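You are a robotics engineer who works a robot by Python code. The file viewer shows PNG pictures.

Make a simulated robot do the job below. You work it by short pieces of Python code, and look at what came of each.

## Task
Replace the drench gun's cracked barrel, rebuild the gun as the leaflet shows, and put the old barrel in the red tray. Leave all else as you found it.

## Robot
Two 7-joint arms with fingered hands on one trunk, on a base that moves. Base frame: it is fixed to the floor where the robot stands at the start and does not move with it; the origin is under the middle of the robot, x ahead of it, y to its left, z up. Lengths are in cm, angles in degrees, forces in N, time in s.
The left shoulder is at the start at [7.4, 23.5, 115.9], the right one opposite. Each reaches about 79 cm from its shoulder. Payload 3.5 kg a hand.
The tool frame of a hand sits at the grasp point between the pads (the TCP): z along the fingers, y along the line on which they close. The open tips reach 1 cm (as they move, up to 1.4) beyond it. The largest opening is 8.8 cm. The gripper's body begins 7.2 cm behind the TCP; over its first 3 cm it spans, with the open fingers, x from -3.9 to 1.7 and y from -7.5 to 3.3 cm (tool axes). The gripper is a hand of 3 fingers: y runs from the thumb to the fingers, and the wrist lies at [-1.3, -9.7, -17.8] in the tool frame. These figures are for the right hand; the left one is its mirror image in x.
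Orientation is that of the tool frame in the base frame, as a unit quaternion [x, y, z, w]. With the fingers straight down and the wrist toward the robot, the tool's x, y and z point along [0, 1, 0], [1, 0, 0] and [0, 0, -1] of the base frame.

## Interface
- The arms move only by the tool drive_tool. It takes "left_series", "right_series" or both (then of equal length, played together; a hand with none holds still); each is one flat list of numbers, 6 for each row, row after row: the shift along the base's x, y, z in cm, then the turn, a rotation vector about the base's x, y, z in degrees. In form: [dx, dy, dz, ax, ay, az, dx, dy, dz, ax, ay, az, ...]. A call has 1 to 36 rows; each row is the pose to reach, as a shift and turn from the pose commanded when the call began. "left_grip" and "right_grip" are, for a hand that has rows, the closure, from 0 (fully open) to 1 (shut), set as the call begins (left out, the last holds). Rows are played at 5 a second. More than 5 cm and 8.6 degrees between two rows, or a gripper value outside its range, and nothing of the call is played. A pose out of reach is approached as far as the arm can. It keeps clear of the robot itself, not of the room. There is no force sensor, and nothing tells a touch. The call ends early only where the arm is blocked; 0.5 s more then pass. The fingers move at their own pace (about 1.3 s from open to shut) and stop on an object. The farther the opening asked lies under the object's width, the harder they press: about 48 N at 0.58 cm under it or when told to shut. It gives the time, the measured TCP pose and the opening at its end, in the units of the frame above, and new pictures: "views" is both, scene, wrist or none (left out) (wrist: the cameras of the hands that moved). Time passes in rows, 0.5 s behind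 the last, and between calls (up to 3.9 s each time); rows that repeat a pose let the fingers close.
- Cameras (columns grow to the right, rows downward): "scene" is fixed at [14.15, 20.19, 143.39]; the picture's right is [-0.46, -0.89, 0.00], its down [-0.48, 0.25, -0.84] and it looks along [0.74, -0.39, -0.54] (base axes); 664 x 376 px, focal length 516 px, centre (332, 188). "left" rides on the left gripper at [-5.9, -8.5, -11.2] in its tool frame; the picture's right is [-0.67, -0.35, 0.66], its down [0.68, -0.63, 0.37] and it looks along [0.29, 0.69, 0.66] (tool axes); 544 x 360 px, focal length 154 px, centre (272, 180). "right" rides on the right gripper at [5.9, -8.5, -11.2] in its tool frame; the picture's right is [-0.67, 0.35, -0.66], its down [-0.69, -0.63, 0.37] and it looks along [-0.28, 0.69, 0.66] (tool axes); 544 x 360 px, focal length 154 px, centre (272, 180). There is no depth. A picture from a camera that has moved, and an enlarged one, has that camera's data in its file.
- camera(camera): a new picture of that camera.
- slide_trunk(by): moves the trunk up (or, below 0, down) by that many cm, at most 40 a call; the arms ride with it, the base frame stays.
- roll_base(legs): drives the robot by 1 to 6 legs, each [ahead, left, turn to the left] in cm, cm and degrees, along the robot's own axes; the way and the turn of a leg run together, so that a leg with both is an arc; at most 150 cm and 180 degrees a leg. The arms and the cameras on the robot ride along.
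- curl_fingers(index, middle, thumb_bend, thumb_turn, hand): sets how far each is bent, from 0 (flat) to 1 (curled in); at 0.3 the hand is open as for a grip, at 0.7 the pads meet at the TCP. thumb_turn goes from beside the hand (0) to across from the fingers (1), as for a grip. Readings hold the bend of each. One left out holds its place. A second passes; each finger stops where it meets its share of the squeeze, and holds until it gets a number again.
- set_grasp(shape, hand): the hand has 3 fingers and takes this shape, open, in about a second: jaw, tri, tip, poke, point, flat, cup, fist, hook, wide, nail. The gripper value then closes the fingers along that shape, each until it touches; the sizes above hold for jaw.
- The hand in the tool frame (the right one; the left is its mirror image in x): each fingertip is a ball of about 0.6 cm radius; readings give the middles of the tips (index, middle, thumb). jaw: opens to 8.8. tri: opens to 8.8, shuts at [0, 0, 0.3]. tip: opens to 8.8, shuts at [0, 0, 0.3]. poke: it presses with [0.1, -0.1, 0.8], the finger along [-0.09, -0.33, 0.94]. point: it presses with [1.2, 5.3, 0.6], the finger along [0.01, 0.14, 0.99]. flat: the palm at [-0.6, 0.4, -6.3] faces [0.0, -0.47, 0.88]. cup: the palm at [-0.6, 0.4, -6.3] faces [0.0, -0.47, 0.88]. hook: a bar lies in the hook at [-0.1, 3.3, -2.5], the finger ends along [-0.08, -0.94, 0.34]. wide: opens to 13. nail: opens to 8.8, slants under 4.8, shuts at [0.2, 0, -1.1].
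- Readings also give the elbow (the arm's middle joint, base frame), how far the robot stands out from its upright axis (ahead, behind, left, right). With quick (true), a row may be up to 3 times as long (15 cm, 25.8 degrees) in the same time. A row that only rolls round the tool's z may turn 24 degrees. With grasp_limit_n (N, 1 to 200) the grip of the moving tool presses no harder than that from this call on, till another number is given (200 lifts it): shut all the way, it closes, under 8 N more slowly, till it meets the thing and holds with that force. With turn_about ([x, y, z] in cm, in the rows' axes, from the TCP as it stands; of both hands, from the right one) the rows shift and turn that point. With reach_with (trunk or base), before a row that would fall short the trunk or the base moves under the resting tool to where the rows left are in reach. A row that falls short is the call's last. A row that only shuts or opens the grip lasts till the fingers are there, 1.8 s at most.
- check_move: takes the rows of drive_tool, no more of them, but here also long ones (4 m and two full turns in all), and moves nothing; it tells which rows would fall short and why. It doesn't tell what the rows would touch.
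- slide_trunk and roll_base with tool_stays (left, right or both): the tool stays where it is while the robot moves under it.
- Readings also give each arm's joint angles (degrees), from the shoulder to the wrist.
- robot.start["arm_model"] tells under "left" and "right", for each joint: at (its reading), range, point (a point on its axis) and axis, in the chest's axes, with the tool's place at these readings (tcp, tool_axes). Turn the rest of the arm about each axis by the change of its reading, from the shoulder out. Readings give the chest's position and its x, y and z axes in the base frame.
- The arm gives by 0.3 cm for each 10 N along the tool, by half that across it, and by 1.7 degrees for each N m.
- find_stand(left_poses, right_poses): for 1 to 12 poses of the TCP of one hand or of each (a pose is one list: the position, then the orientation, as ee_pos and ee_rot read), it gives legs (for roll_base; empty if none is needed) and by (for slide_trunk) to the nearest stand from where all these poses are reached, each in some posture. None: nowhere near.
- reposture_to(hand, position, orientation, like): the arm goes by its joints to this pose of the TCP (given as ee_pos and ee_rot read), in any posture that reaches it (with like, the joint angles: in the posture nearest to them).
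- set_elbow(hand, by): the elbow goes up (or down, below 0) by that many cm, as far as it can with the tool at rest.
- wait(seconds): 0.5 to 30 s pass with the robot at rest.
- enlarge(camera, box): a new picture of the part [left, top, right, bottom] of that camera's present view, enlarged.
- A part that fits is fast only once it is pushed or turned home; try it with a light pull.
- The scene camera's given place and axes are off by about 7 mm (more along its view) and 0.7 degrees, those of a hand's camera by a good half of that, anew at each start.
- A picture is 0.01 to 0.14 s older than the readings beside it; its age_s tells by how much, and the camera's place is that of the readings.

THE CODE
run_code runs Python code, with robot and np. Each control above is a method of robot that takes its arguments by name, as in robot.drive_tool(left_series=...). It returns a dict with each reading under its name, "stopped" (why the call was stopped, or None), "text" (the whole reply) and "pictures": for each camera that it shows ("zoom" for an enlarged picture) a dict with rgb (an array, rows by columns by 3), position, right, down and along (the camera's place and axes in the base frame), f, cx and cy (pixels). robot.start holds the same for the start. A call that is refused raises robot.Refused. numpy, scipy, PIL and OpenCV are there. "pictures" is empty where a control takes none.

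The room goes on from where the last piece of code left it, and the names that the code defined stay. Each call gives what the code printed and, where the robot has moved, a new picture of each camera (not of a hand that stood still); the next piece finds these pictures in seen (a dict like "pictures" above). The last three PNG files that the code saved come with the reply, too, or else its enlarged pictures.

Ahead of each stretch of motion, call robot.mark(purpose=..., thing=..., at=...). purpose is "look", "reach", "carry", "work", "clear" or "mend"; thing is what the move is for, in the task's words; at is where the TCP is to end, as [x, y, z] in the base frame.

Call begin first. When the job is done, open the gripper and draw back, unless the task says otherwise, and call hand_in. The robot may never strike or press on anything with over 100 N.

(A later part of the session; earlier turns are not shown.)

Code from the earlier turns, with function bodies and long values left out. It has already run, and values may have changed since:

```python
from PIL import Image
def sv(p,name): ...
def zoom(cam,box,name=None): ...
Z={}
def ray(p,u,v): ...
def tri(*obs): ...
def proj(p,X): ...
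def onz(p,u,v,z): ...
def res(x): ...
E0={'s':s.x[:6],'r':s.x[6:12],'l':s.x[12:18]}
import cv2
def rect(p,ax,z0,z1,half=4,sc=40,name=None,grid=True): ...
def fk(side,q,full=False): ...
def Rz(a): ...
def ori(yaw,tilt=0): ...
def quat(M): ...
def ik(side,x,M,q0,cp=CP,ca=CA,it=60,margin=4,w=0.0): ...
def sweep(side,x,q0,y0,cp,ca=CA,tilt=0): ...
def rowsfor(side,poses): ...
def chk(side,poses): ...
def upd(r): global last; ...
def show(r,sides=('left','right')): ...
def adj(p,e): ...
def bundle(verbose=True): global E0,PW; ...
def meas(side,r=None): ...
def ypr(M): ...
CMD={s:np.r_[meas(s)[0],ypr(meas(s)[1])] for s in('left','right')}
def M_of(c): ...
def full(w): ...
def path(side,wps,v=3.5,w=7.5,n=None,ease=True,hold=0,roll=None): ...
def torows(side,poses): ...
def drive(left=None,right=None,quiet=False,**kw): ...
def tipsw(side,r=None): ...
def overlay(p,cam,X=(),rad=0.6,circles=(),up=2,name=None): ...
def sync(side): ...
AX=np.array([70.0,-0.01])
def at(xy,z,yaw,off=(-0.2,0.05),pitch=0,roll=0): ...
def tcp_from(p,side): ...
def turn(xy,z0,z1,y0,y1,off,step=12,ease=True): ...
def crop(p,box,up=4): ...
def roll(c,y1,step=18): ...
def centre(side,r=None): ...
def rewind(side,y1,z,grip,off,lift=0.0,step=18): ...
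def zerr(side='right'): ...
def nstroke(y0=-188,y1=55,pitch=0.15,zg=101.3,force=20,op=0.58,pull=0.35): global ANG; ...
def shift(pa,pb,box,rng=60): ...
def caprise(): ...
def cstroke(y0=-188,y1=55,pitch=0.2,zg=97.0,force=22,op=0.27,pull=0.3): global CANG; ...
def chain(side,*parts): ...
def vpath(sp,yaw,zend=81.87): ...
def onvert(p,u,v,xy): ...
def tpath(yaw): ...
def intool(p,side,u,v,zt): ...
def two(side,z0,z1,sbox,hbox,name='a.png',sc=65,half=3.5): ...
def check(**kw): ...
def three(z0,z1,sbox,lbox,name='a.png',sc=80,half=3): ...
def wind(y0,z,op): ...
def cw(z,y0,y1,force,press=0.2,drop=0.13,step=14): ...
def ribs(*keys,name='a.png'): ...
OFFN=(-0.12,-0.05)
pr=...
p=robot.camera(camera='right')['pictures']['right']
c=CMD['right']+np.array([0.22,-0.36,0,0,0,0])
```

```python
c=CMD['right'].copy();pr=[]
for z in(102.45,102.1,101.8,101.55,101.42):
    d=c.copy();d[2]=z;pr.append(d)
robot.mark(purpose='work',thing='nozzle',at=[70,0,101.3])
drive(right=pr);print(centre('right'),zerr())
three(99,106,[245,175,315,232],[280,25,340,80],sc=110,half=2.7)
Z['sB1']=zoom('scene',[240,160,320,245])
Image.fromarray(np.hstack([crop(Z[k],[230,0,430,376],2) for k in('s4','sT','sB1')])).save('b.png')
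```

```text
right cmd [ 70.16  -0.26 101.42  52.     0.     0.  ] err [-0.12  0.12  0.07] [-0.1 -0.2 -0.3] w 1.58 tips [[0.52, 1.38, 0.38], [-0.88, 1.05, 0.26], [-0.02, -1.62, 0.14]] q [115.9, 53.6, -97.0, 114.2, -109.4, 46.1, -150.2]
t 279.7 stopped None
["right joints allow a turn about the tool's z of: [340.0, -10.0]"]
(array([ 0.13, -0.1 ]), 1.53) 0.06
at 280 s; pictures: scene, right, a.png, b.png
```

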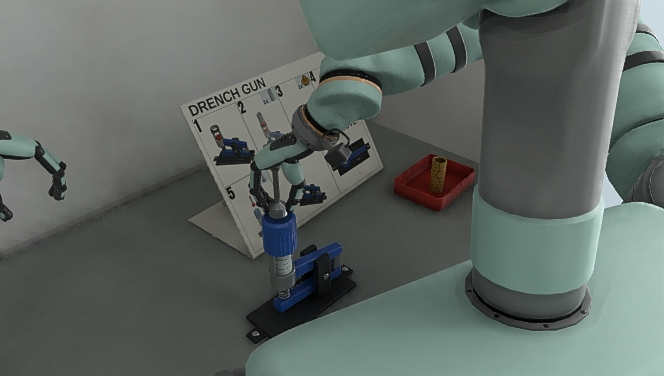

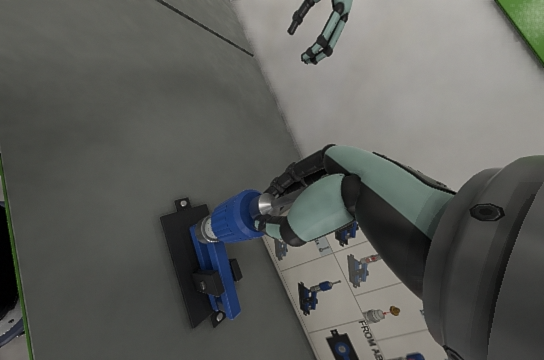

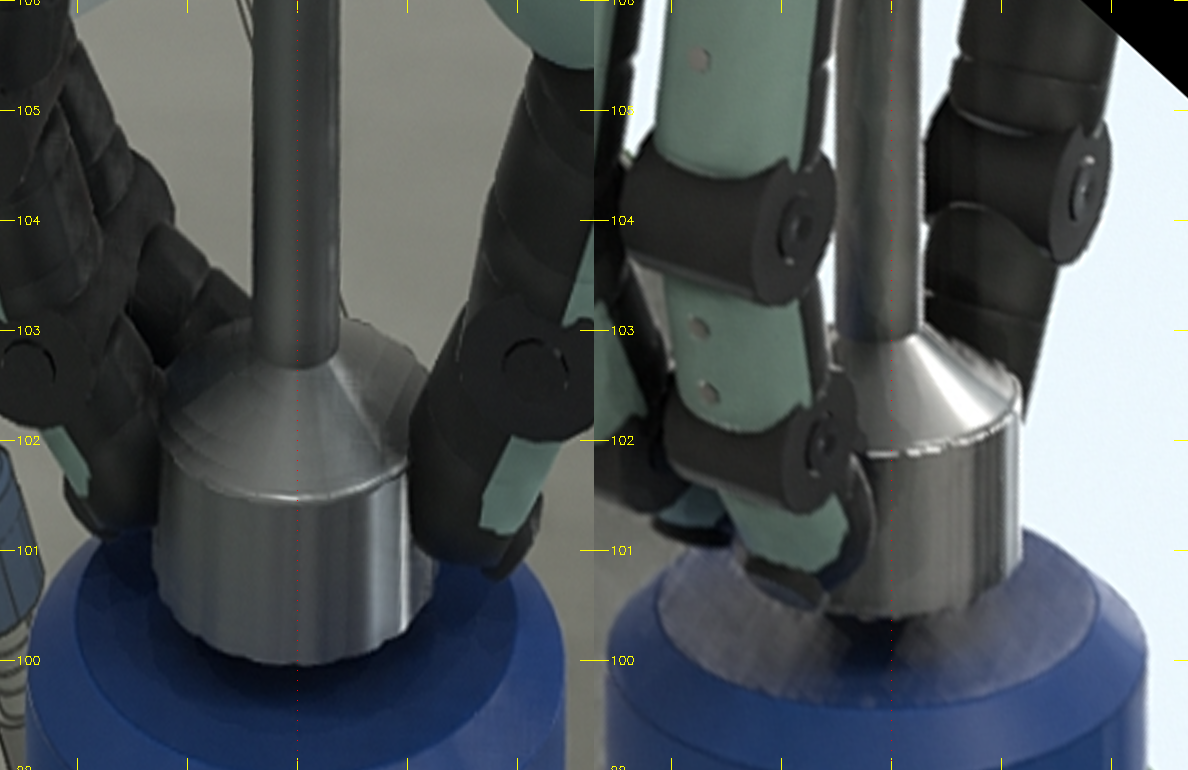

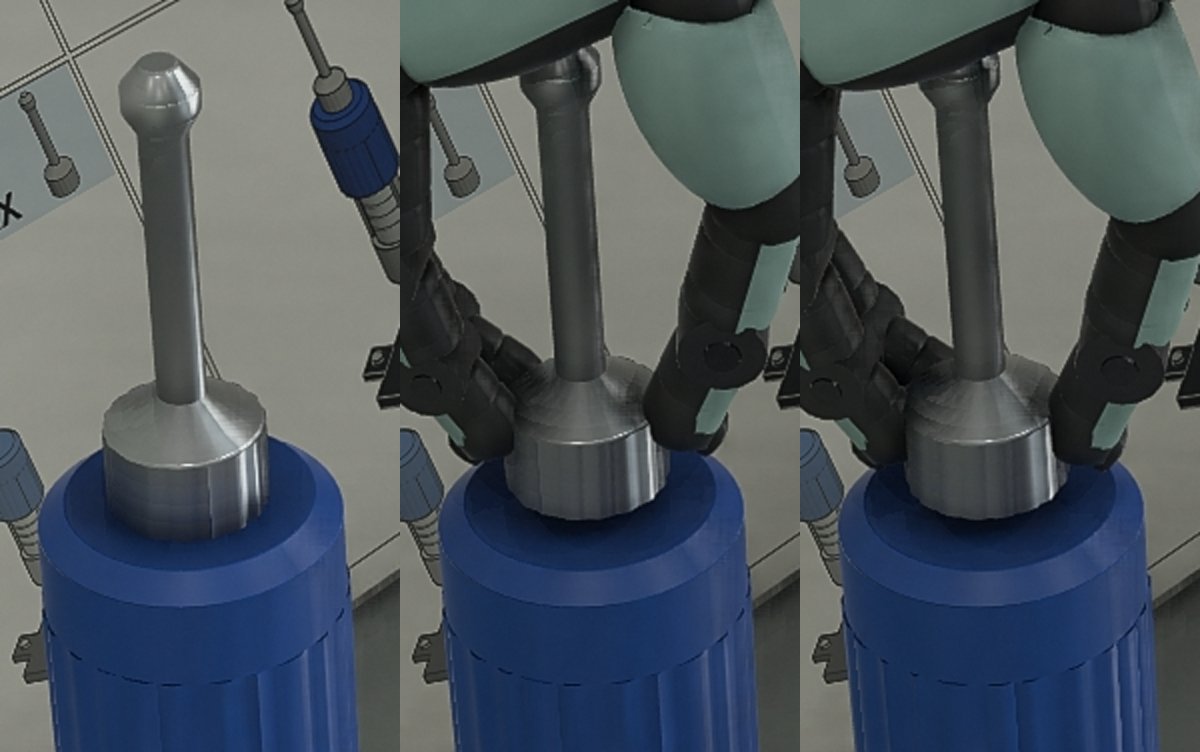

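```python
pr=turn(AX,101.38,101.25,52,-188,(0,0),step=8.2)
pr=[at(AX,p[2],p[3],np.array([0.03,-0.05])+np.array([0.25,0.15])*max(0,1-(52-p[3])/45)) for p in pr]
NBX=[240,160,320,245];HB=(292,172,352,212)
def nozrise():
    Z['scur']=zoom('scene',NBX);s=shift(Z['s4'],Z['scur'],HB,rng=20);return round(-s[1]/26.8,3),s
print([ (k,round(-shift(Z['s4'],Z[k],HB,rng=20)[1]/26.8,3)) for k in('sN','sQ','sR','sT','sB1')])
if check(right=pr):
    drive(right=pr);print(centre('right'),zerr())
    wind(55,101.55,0.58)
    h,s_=nozrise();print('rise',h,s_)
Image.fromarray(np.hstack([crop(Z[k],[230,0,430,376],2) for k in('s4','sB1','scur')])).save('a.png')
```

```text
[('sN', 0.014), ('sQ', 0.212), ('sR', 0.235), ('sT', 0.448), ('sB1', 0.485)]
['every row is in reach']
right cmd [  69.95    0.03  101.25 -188.      0.      0.  ] err [0.02 0.19 0.23] [-0.  -0.2 -0.3] w 1.56 tips [[0.52, 1.38, 0.38], [-0.88, 1.05, 0.26], [-0.02, -1.62, 0.14]] q [106.3, 25.9, -83.0, 61.3, -89.3, 127.9, 21.8]
t 286.3 stopped None
["right joints allow a turn about the tool's z of: [100.0, -250.0]"]
(array([ 0.13, -0.1 ]), 1.53) 0.19
["right joints allow a turn about the tool's z of: [340.0, 0.0]"]
rise 0.342 (-0.69, -9.16, 0.78)
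at 290 s; pictures: scene, right, a.png
```

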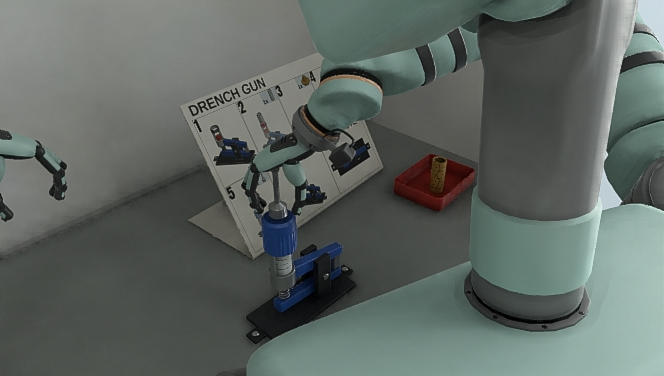

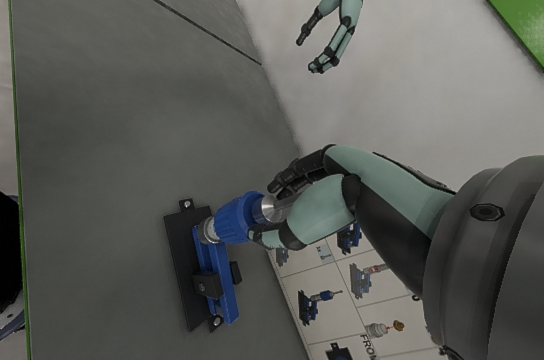

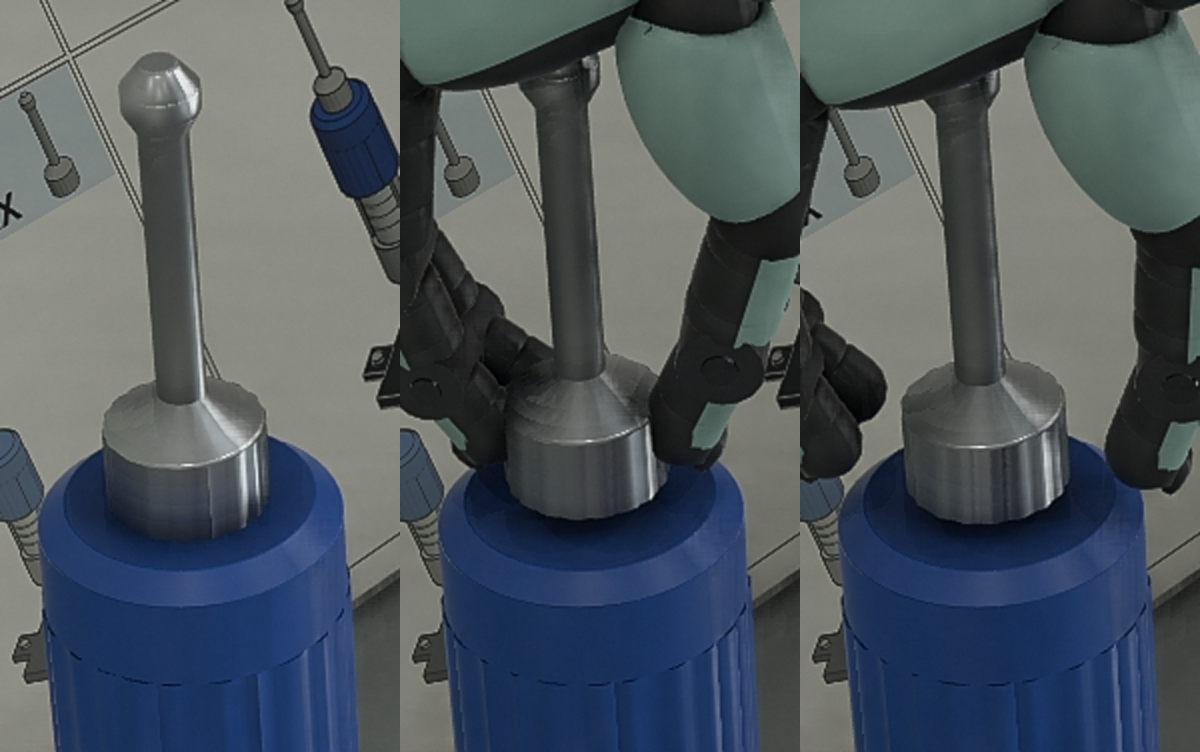

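```python
hh=0.35
for i in range(3):
    if not cw(101.25+hh,55,-188,20,press=0.1,drop=0.1,step=12): break
    hh-=0.101
    wind(55,101.25+hh,0.58)
    h,s_=nozrise();print('rise',h,'expected',round(hh,2),s_)
    if h>hh+0.09: break
Image.fromarray(np.hstack([crop(Z[k],[230,0,430,376],2) for k in('s4','sN','scur')])).save('a.png')
```

```text
["right joints allow a turn about the tool's z of: [340.0, 0.0]"]
grip [-0.02  0.05] 1.53
right cmd [  70.     -0.01  101.45 -188.      0.      0.  ] err [ 0.12  0.08 -0.01] [-0.3  0.2 -0. ] w 1.47 tips [[0.7, 1.4, 0.29], [-0.95, 1.23, 0.31], [0.07, -1.47, 0.22]] q [105.9, 25.6, -83.5, 60.9, -89.4, 128.0, 21.2]
t 297.1 stopped None
["right joints allow a turn about the tool's z of: [100.0, -250.0]"]
end (array([0.01, 0.05]), 1.52) 0.04
["right joints allow a turn about the tool's z of: [340.0, 0.0]"]
rise 0.239 expected 0.25 (-0.13, -6.41, 0.77)
["right joints allow a turn about the tool's z of: [340.0, 0.0]"]
grip [-0.36  0.  ] 1.53
right cmd [  70.     -0.01  101.35 -188.      0.      0.  ] err [ 0.04 -0.26 -0.09] [-0.4  0.6 -0.4] w 1.33 tips [[0.67, 1.14, 0.23], [-0.9, 1.43, 0.28], [-0.42, -1.49, 0.12]] q [106.1, 25.6, -84.2, 60.6, -88.7, 128.1, 21.0]
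t 308.3 stopped None
["right joints allow a turn about the tool's z of: [100.0, -250.0]"]
end (array([-0.35,  0.02]), 1.51) -0.07
["right joints allow a turn about the tool's z of: [340.0, 0.0]"]
rise 0.141 expected 0.15 (-0.24, -3.78, 0.76)
["right joints allow a turn about the tool's z of: [340.0, 0.0]"]
grip [-0.24 -0.11] 1.73
right cmd [  70.     -0.01  101.25 -188.      0.      0.  ] err [-0.08 -0.21 -0.01] [-0.6  0.  -0.3] w 1.48 tips [[0.63, 1.31, 0.34], [-0.94, 1.41, 0.32], [-0.12, -1.64, 0.22]] q [106.9, 26.0, -84.7, 61.4, -88.1, 127.3, 21.8]
t 319.2 stopped None
["right joints allow a turn about the tool's z of: [100.0, -250.0]"]
end (array([-0.24, -0.04]), 1.61) 0.02
["right joints allow a turn about the tool's z of: [340.0, 0.0]"]
rise 0.03 expected 0.05 (-0.06, -0.8, 0.82)
at 324 s; pictures: scene, a.png
```

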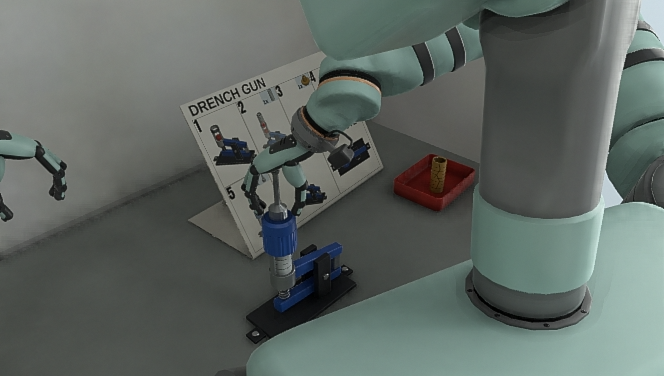

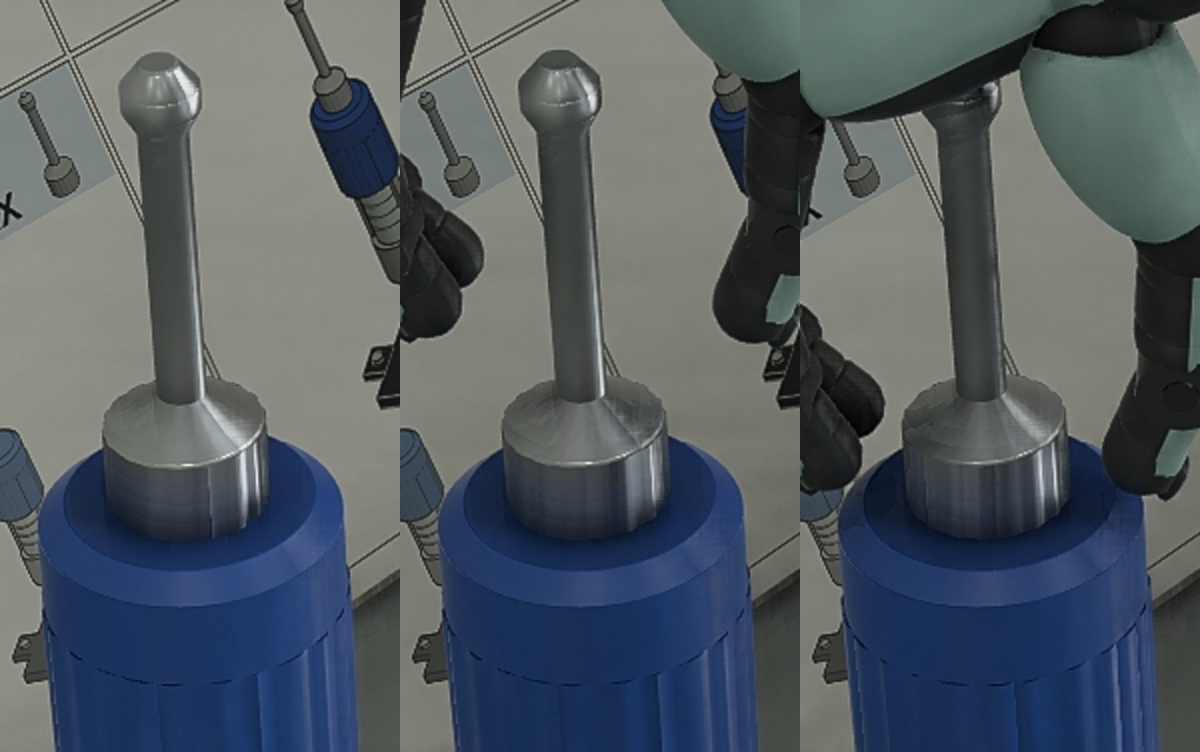

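```python
drive(right=[CMD['right']],right_grip=1.0,grasp_limit_n=28);print(centre('right'))
OFF=(-0.02,0.0)
drive(right=turn(AX,101.27,101.2,55,-58,OFF,step=8));print(centre('right'),nozrise())
Z['sC1']=zoom('scene',[245,180,315,235],'a.png');Z['lC1']=zoom('left',[285,35,345,85],'b.png')
```

```text
right cmd [ 69.93   0.04 101.3   55.     0.     0.  ] err [-0.03  0.08 -0.26] [-0.1  0.3 -0.2] w 1.95 tips [[0.49, 1.41, 0.29], [-0.95, 1.33, 0.37], [0.0, -1.54, 0.22]] q [117.2, 53.1, -99.0, 113.7, -105.1, 42.9, -154.1]
t 324.9 stopped None
["right joints allow a turn about the tool's z of: [340.0, 0.0]"]
(array([-0.15,  0.  ]), 1.55)
right cmd [ 70.02   0.   101.2  -58.     0.     0.  ] err [ 0.01  0.08 -0.04] [-0.1  0.1  0. ] w 1.51 tips [[0.49, 1.41, 0.29], [-0.89, 1.31, 0.36], [0.03, -1.57, 0.14]] q [129.9, 22.9, -105.2, 92.8, -115.2, 111.5, -71.7]
t 328.5 stopped None
["right joints allow a turn about the tool's z of: [230.0, -120.0]"]
(array([-0.1 , -0.02]), 1.55) (0.026, (0.18, -0.69, 0.52))
at 328 s; pictures: scene, right, a.png, b.png
```

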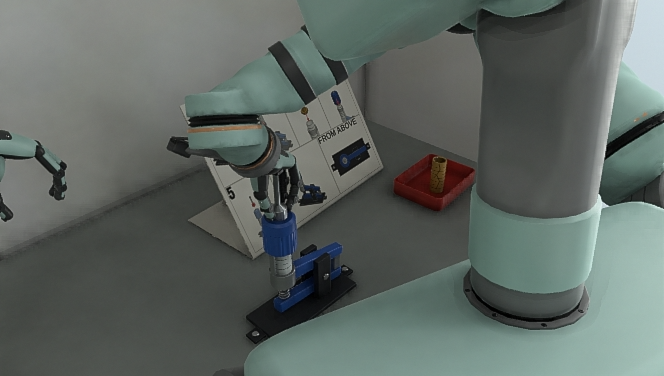

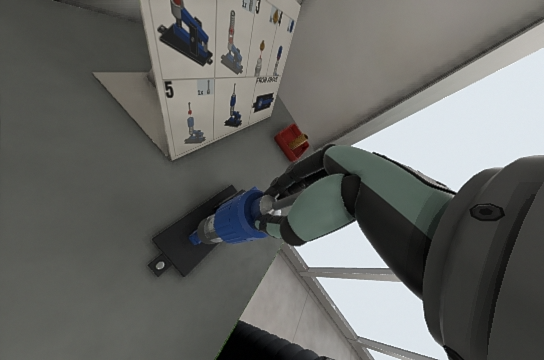

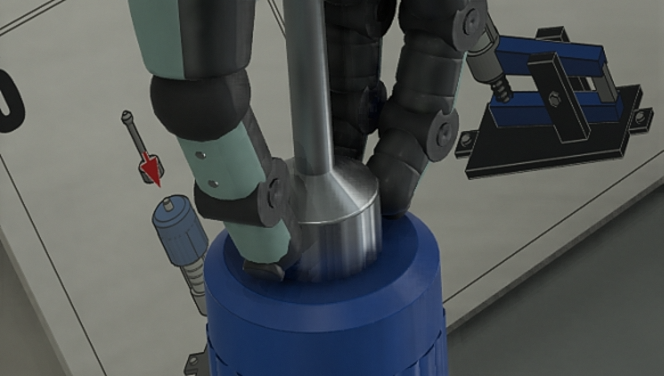

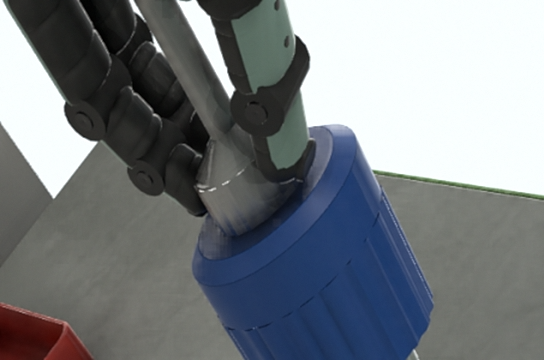

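```python
HBX=[245,180,315,235];keys=['sC1']
for i in range(4):
    y=CMD['right'][3]
    drive(right=turn(AX,101.2,101.2,y,y-(22 if i==0 else 14),OFF,step=6));print(centre('right'))
    k='sC%d'%(i+2);Z[k]=zoom('scene',HBX);keys.append(k)
    t=np.array(last['right_fingertips'])
    flex=(t[0,0]+t[1,0])/2+0.2-t[2,0];print('flex',round(flex,2))
    if flex>0.3 or abs(centre('right')[0][0])>0.45: break
Image.fromarray(np.hstack([crop(Z[k],[235,130,405,320],2) for k in keys])).save('a.png')
```

```text
right cmd [ 70.02  -0.01 101.2  -80.     0.     0.  ] err [ 0.07  0.12 -0.16] [-0.2 -0.4  0.1] w 1.46 tips [[0.49, 1.41, 0.29], [-0.78, 1.4, 0.45], [-0.16, -1.49, 0.22]] q [129.0, 18.2, -106.9, 81.7, -109.3, 121.2, -65.0]
t 329.8 stopped None
["right joints allow a turn about the tool's z of: [210.0, -140.0]"]
(array([-0.13,  0.03]), 1.52)
flex 0.22
right cmd [ 70.02  -0.01 101.2  -94.     0.     0.  ] err [ 0.1   0.11 -0.16] [-0.1 -0.1  0.4] w 1.39 tips [[0.49, 1.41, 0.29], [-1.09, 1.34, 0.28], [-0.16, -1.49, 0.22]] q [128.0, 16.0, -108.1, 74.6, -105.8, 127.0, -61.1]
t 330.9 stopped None
["right joints allow a turn about the tool's z of: [200.0, -150.0]"]
(array([-0.24,  0.05]), 1.54)
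flex 0.06
right cmd [  70.02   -0.02  101.2  -108.      0.      0.  ] err [ 0.22 -0.1  -0.17] [-0.1  0.   0.5] w 1.47 tips [[0.56, 1.13, 0.38], [-0.91, 1.36, 0.28], [0.32, -1.53, 0.19]] q [126.1, 14.8, -108.3, 67.9, -104.0, 133.7, -56.8]
t 331.9 stopped None
["right joints allow a turn about the tool's z of: [180.0, -170.0]"]
(array([-0.39, -0.13]), 1.57)
flex -0.3
right cmd [  70.02   -0.02  101.2  -122.      0.      0.  ] err [ 0.24 -0.07 -0.16] [-0.3  0.1  0.4] w 1.46 tips [[0.77, 1.01, 0.26], [-0.81, 1.62, 0.39], [0.03, -1.45, 0.15]] q [124.3, 13.8, -108.9, 61.9, -101.0, 138.6, -50.9]
t 332.9 stopped None
["right joints allow a turn about the tool's z of: [170.0, -180.0]"]
(array([-0.51,  0.05]), 1.6)
flex 0.15
at 333 s; pictures: scene, right, a.png
```

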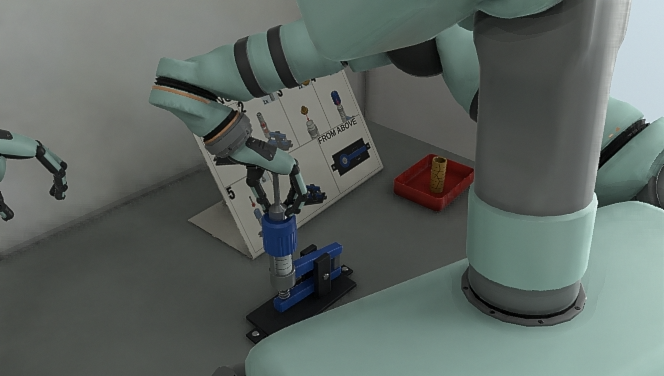

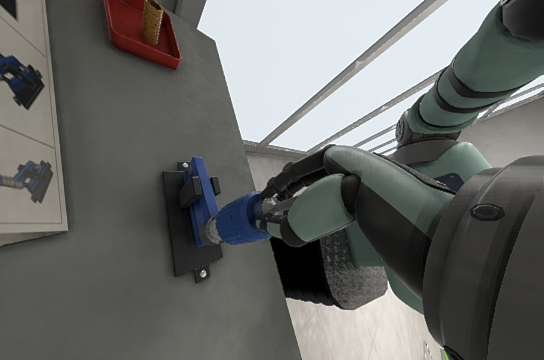

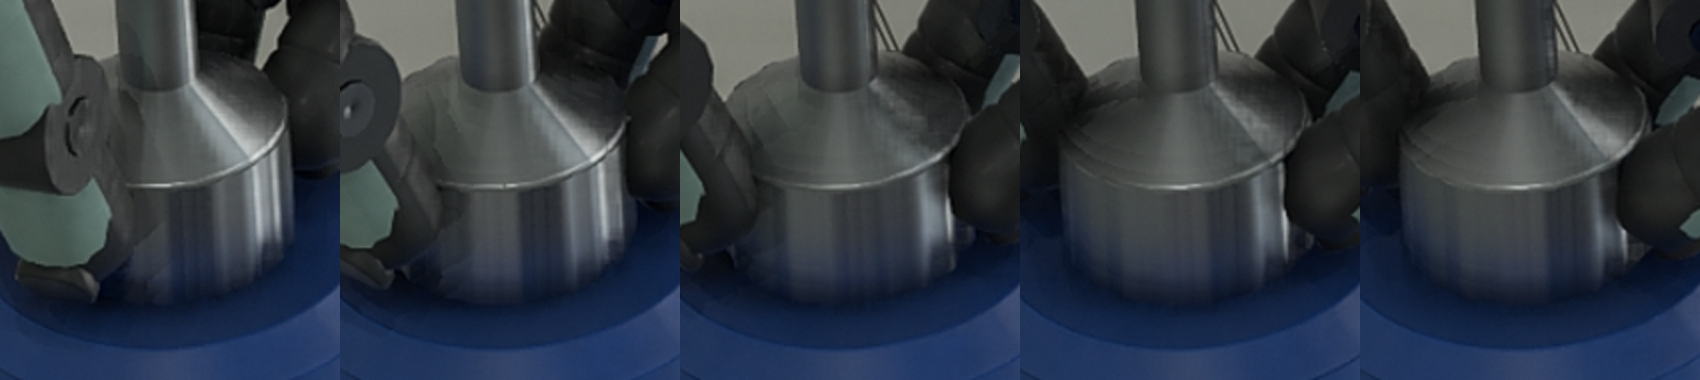

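```python
def unwrap(p,cam,r,z0,z1,a0=-80,a1=80,W=960,H=110):
    q=adj(p,E0[cam]);o=q['position'];base=np.arctan2(o[1]-AX[1],o[0]-AX[0])
    a,z=np.meshgrid(base+np.radians(np.linspace(a0,a1,W)),np.linspace(z1,z0,H))
    X=np.stack([AX[0]+r*np.cos(a),AX[1]+r*np.sin(a),z],-1);u=proj(q,X.reshape(-1,3)).reshape(H,W,2).astype(np.float32)
    im=cv2.remap(p['rgb'],u[...,0],u[...,1],cv2.INTER_CUBIC).astype(float)
    return np.clip((im-30)*2.2,0,255).astype(np.uint8)
Image.fromarray(np.vstack([unwrap(Z[k],'s',1.27,100.2,102.0,H=140) for k in ['sH']+keys])).save('a.png')
print([shift(Z['sH'],Z[k],(300,160,350,228),rng=10) for k in keys])
```

```text
[(0.82, -0.27, 0.93), (-0.63, 0.33, 0.79), (-0.1, 0.31, 0.4), (1.37, 0.46, 0.47), (5.96, 6.92, 0.52)]
at 333 s; pictures: a.png
```

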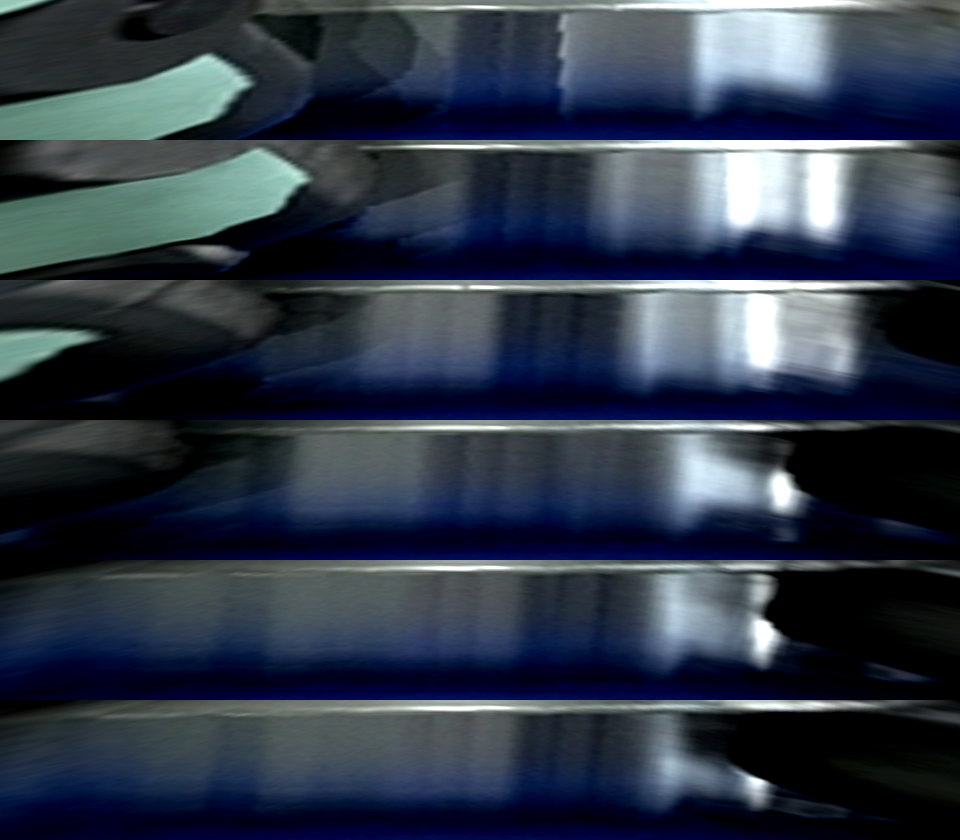

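```python
OFF=(0.04,0.0)
c=at(AX,101.27,-112,OFF)
drive(right=[at(AX,101.25,-119,(-0.15,0)),at(AX,101.27,-114,OFF),c],right_grip=0.64,quiet=True)
Z['sD0']=zoom('scene',HBX);print(nozrise())
drive(right=[c],right_grip=1.0,grasp_limit_n=40);print(centre('right'))
Z['sD1']=zoom('scene',HBX)
if abs(centre('right')[0][0])<0.4:
    drive(right=turn(AX,101.27,101.25,-112,-128,(0.1,0),step=4));print(centre('right'))
Z['sD2']=zoom('scene',HBX)
Image.fromarray(np.vstack([unwrap(Z[k],'s',1.27,100.2,102.0,H=140) for k in ['sC5','sD0','sD1','sD2']])).save('a.png')
Image.fromarray(np.hstack([crop(Z[k],[200,130,445,376],2) for k in ['sD0','sD1','sD2']])).save('b.png')
```

```text
["right joints allow a turn about the tool's z of: [180.0, -170.0]"]
(-0.014, (0.02, 0.38, 0.74))
right cmd [  69.96    0.    101.27 -112.      0.      0.  ] err [ 0.08 -0.03 -0.14] [-0.1 -0.1 -0.3] w 1.37 tips [[0.65, 1.38, 0.27], [-1.21, 1.05, 0.3], [-0.02, -1.53, 0.21]] q [125.7, 14.6, -108.4, 66.6, -102.4, 134.8, -54.2]
t 335.9 stopped None
["right joints allow a turn about the tool's z of: [180.0, -170.0]"]
(array([-0.07,  0.01]), 1.54)
right cmd [  69.92    0.05  101.25 -128.      0.      0.  ] err [-0.21  0.11 -0.04] [-0.4  0.3 -0.1] w 1.2 tips [[0.61, 1.28, 0.32], [-0.55, 1.19, 0.25], [-0.15, -1.5, 0.23]] q [123.4, 14.1, -108.3, 60.6, -99.0, 139.8, -46.3]
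t 337.2 stopped None
["right joints allow a turn about the tool's z of: [160.0, -190.0]"]
(array([ 0.13, -0.08]), 1.44)
at 337 s; pictures: scene, right, a.png, b.png
```

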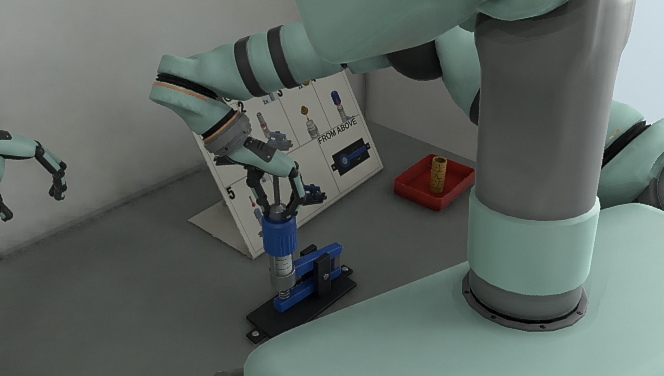

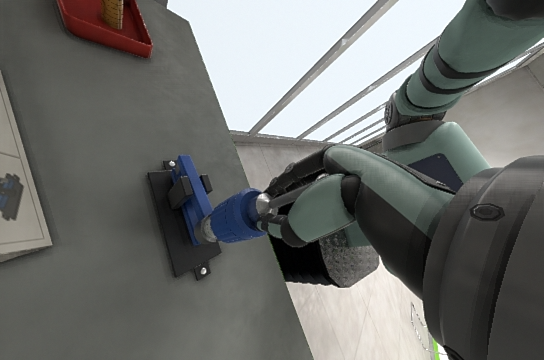

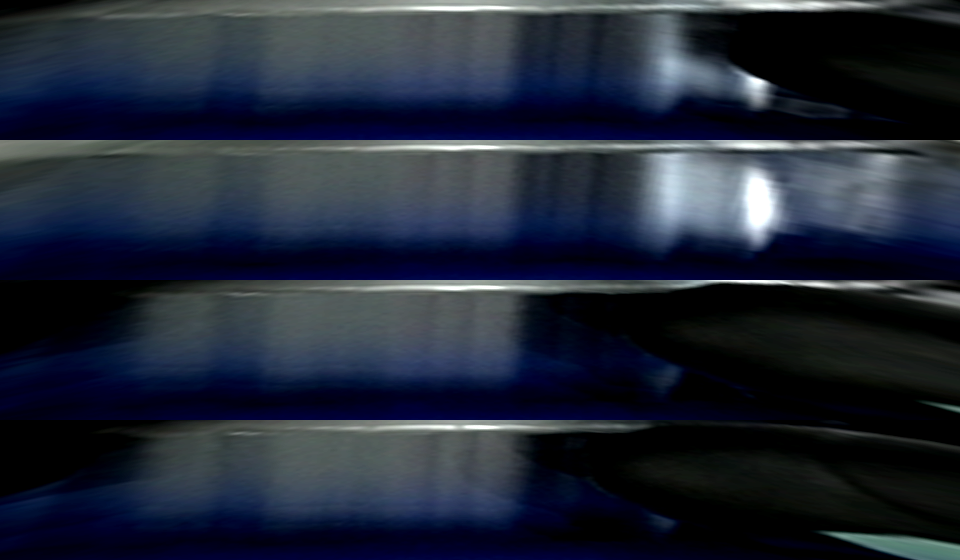

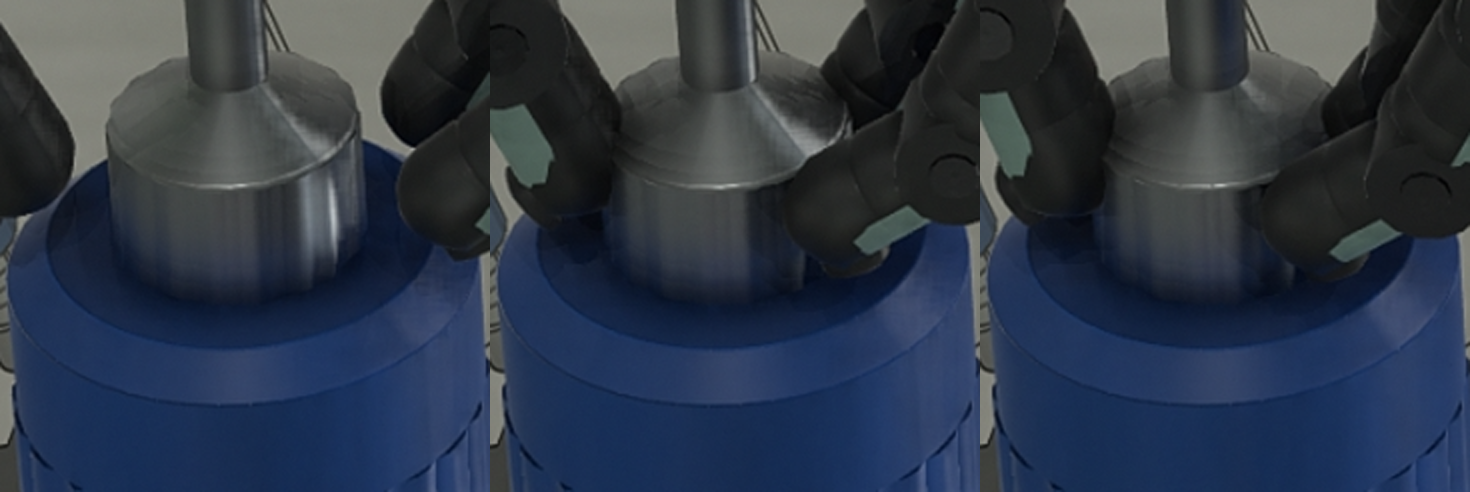

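```python
robot.mark(purpose='work',thing='nozzle',at=[70,0,101.65])
drive(right=[at(AX,101.4,-125,(0.05,0)),at(AX,101.62,-122,(0.0,0))]);print(centre('right'),zerr())
Z['sD3']=zoom('scene',HBX);print(shift(Z['sD0'],Z['sD3'],(295,130,340,185),rng=15))
Image.fromarray(np.hstack([crop(Z[k],[200,130,445,376],2) for k in ['sD0','sD3']])).save('b.png')
```

```text
right cmd [  70.     -0.01  101.62 -122.      0.      0.  ] err [-0.43  0.19 -0.38] [-0.4  0.7 -0.3] w 1.19 tips [[0.58, 1.47, 0.38], [-0.5, 1.2, 0.39], [0.2, -1.59, 0.2]] q [124.5, 13.9, -109.0, 62.3, -99.7, 138.6, -50.2]
t 338.1 stopped None
["right joints allow a turn about the tool's z of: [170.0, -180.0]"]
(array([ 0.39, -0.06]), 1.54) -0.36
(0.09, -0.23, 0.77)
at 338 s; pictures: scene, right, b.png
```

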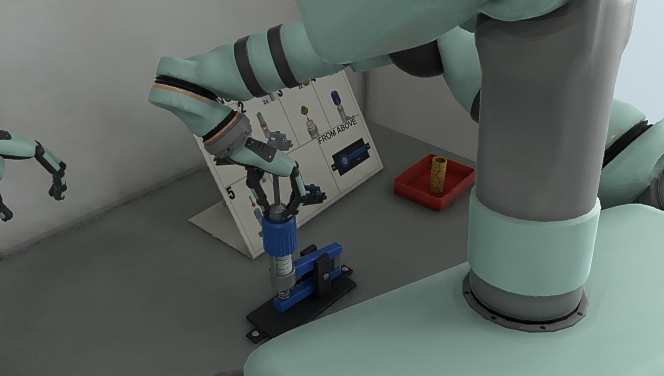

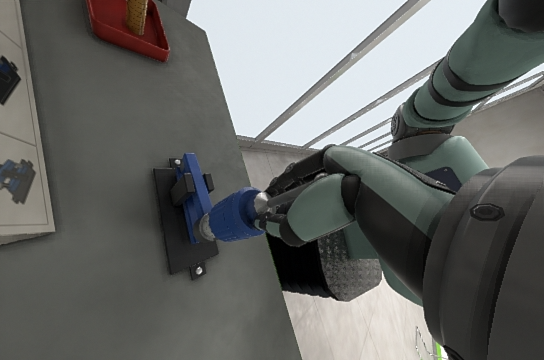

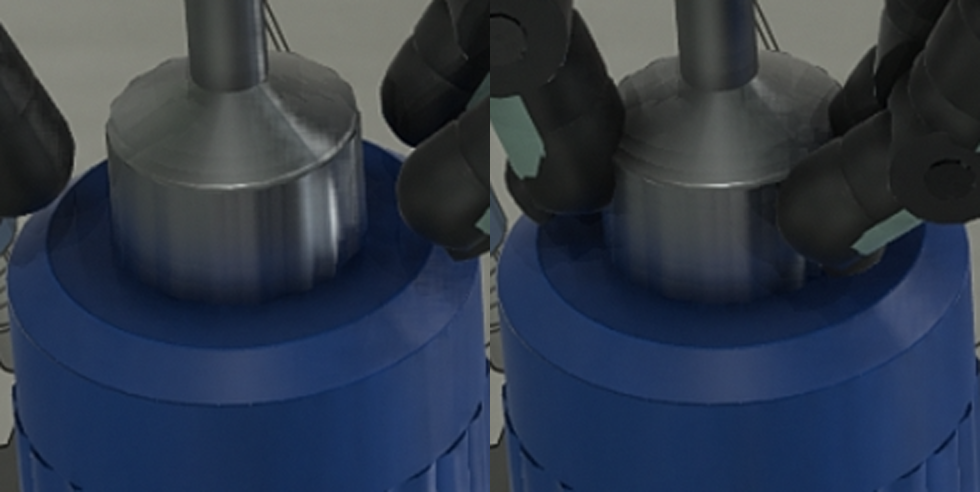

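```python
y=CMD['right'][3]
pr=chain('right',[at(AX,101.5,y,(0.1,0)),at(AX,101.6,y,(0,0)),at(AX,102.6,y,(0,0))],lambda:path('right',[at(AX,110,y+4,(0,0)),[69.5,-2.5,113,-105],[64,-21,113.5,-15]],v=3.2,w=8.2))
pl=path('left',[[66,25,112,-25]],n=len(pr))
if check(right=pr,left=pl):
    robot.mark(purpose='clear',thing='drench gun',at=[64,-21,113.5])
    drive(right=pr,left=pl,right_grip=0.0,left_grip=0.0)
Z['sF1']=zoom('scene',[240,160,320,245]);Z['sF2']=zoom('scene',[240,225,320,310])
Image.fromarray(np.vstack([np.hstack([crop(Z[k],[230,0,430,376],2) for k in('s4','sF1','s5','sF2')])])).save('a.png')
print('ball',shift(Z['s4'],Z['sF1'],(285,20,335,75),rng=15),'hub',shift(Z['s4'],Z['sF1'],HB,rng=15),'cap',shift(Z['s5'],Z['sF2'],(260,0,400,120),rng=15))
Z['sF3']=zoom('scene',[385,140,490,220],'b.png');print('tray',shift(Z['s3'],Z['sF3'],(120,170,250,300),rng=15))
print('leaflet',shift(robot.start['pictures']['scene'],robot.camera(camera='scene')['pictures']['scene'],(190,110,260,170),rng=10))
zoom('scene',[170,40,490,350],'c.png');
```

```text
['every row is in reach']
left cmd [ 66.  25. 112. -25.   0.   0.] err [-0.2   0.13 -0.17] [ 0.1 -0.1  0.1] w 8.25 tips [[-0.47, 5.09, 0.13], [0.82, 5.01, 0.3], [0.04, -5.05, 0.09]] q [60.2, 90.9, -18.8, 127.4, 121.9, -92.5, 60.1]
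right cmd [ 64.  -21.  113.5 -15.    0.    0. ] err [-0.02  0.1  -0.06] [ 0.2 -0.  -0.1] w 8.15 tips [[0.6, 4.9, 0.22], [-0.93, 5.0, 0.34], [-0.02, -4.98, 0.04]] q [146.3, 85.1, -108.2, 135.4, -118.6, 94.3, -117.6]
t 343.1 stopped None
["left joints allow a turn about the tool's z of: [70.0, -80.0]", "right joints allow a turn about the tool's z of: [300.0, -40.0]"]
ball (0.04, -0.03, 0.99) hub (0.03, -0.05, 0.98) cap (3.35, 0.0, 0.8)
tray (-0.06, 0.07, 0.95)
leaflet (-0.0, 0.01, 1.0)
at 344 s; pictures: scene, right, left, a.png, b.png, c.png
```

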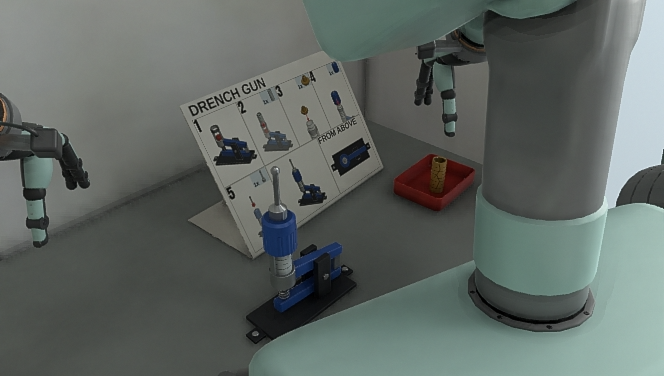

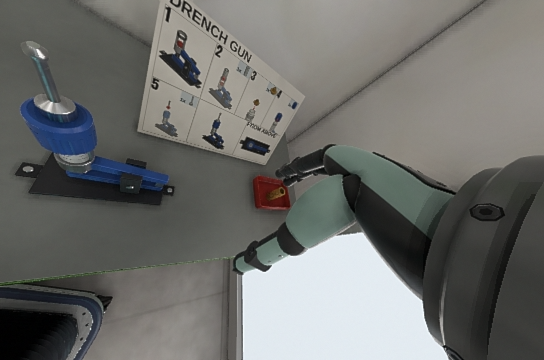

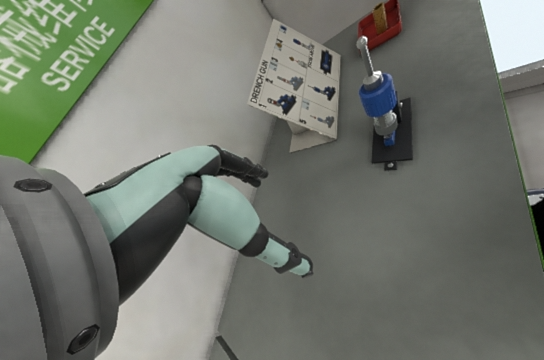

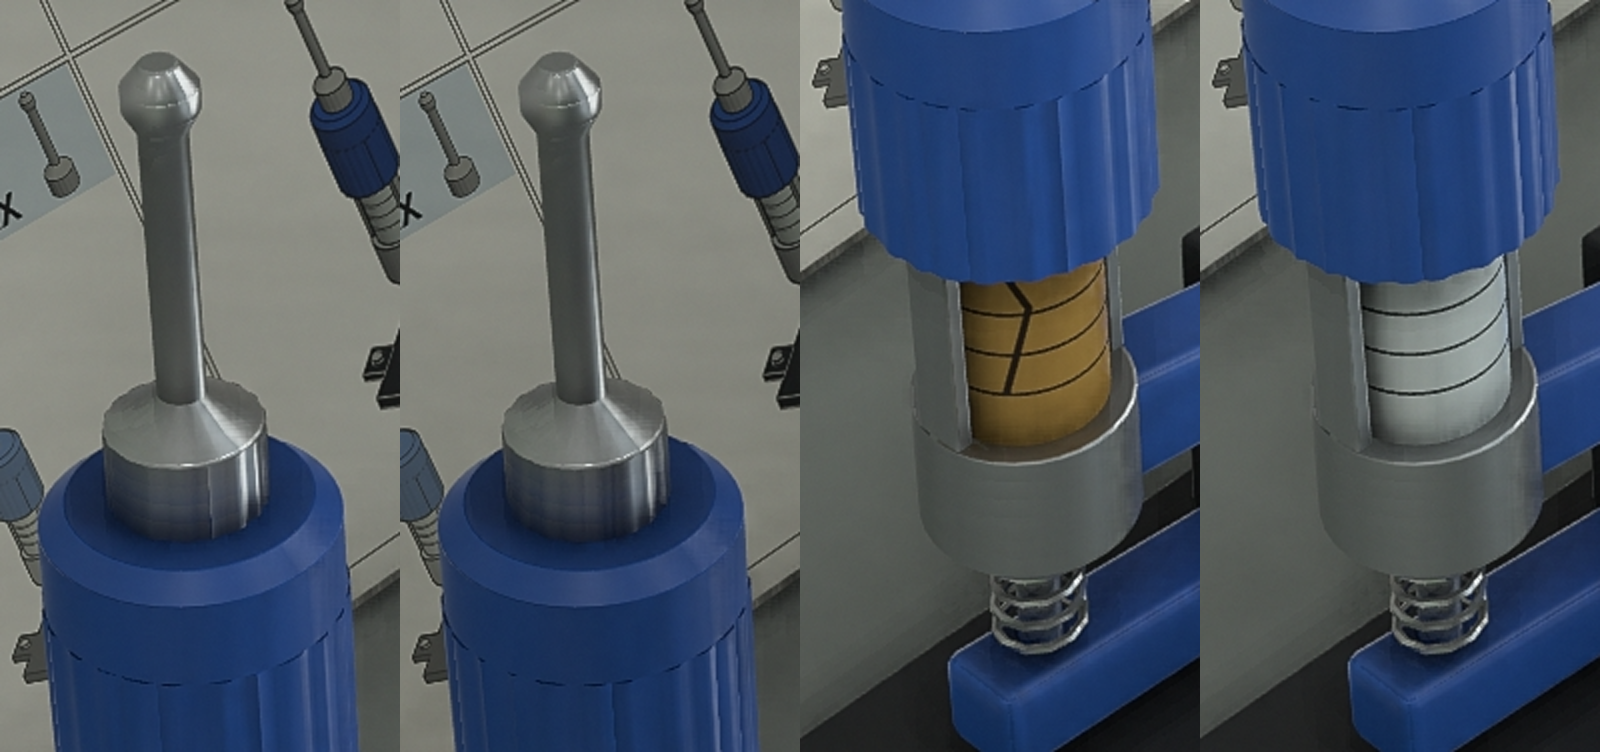

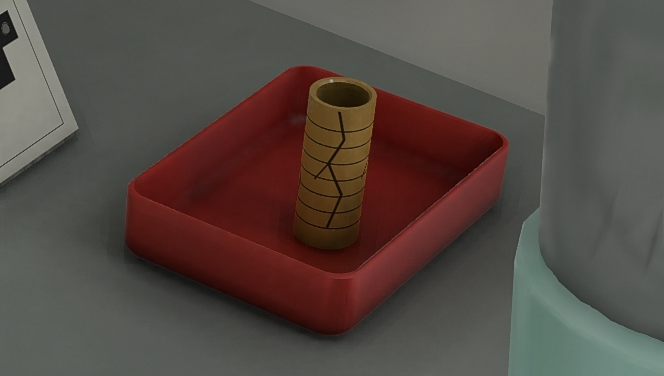

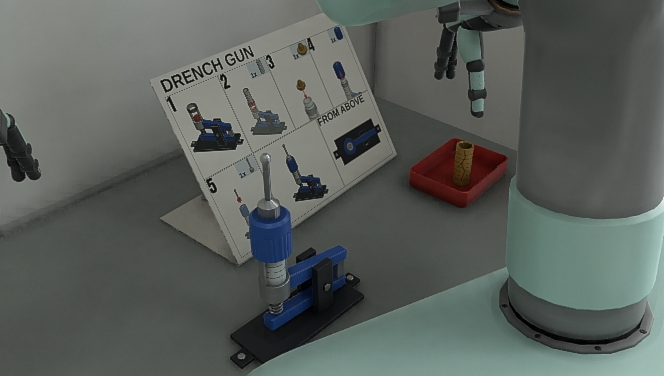

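Request:
hand_in()

```text
Handed in.
```

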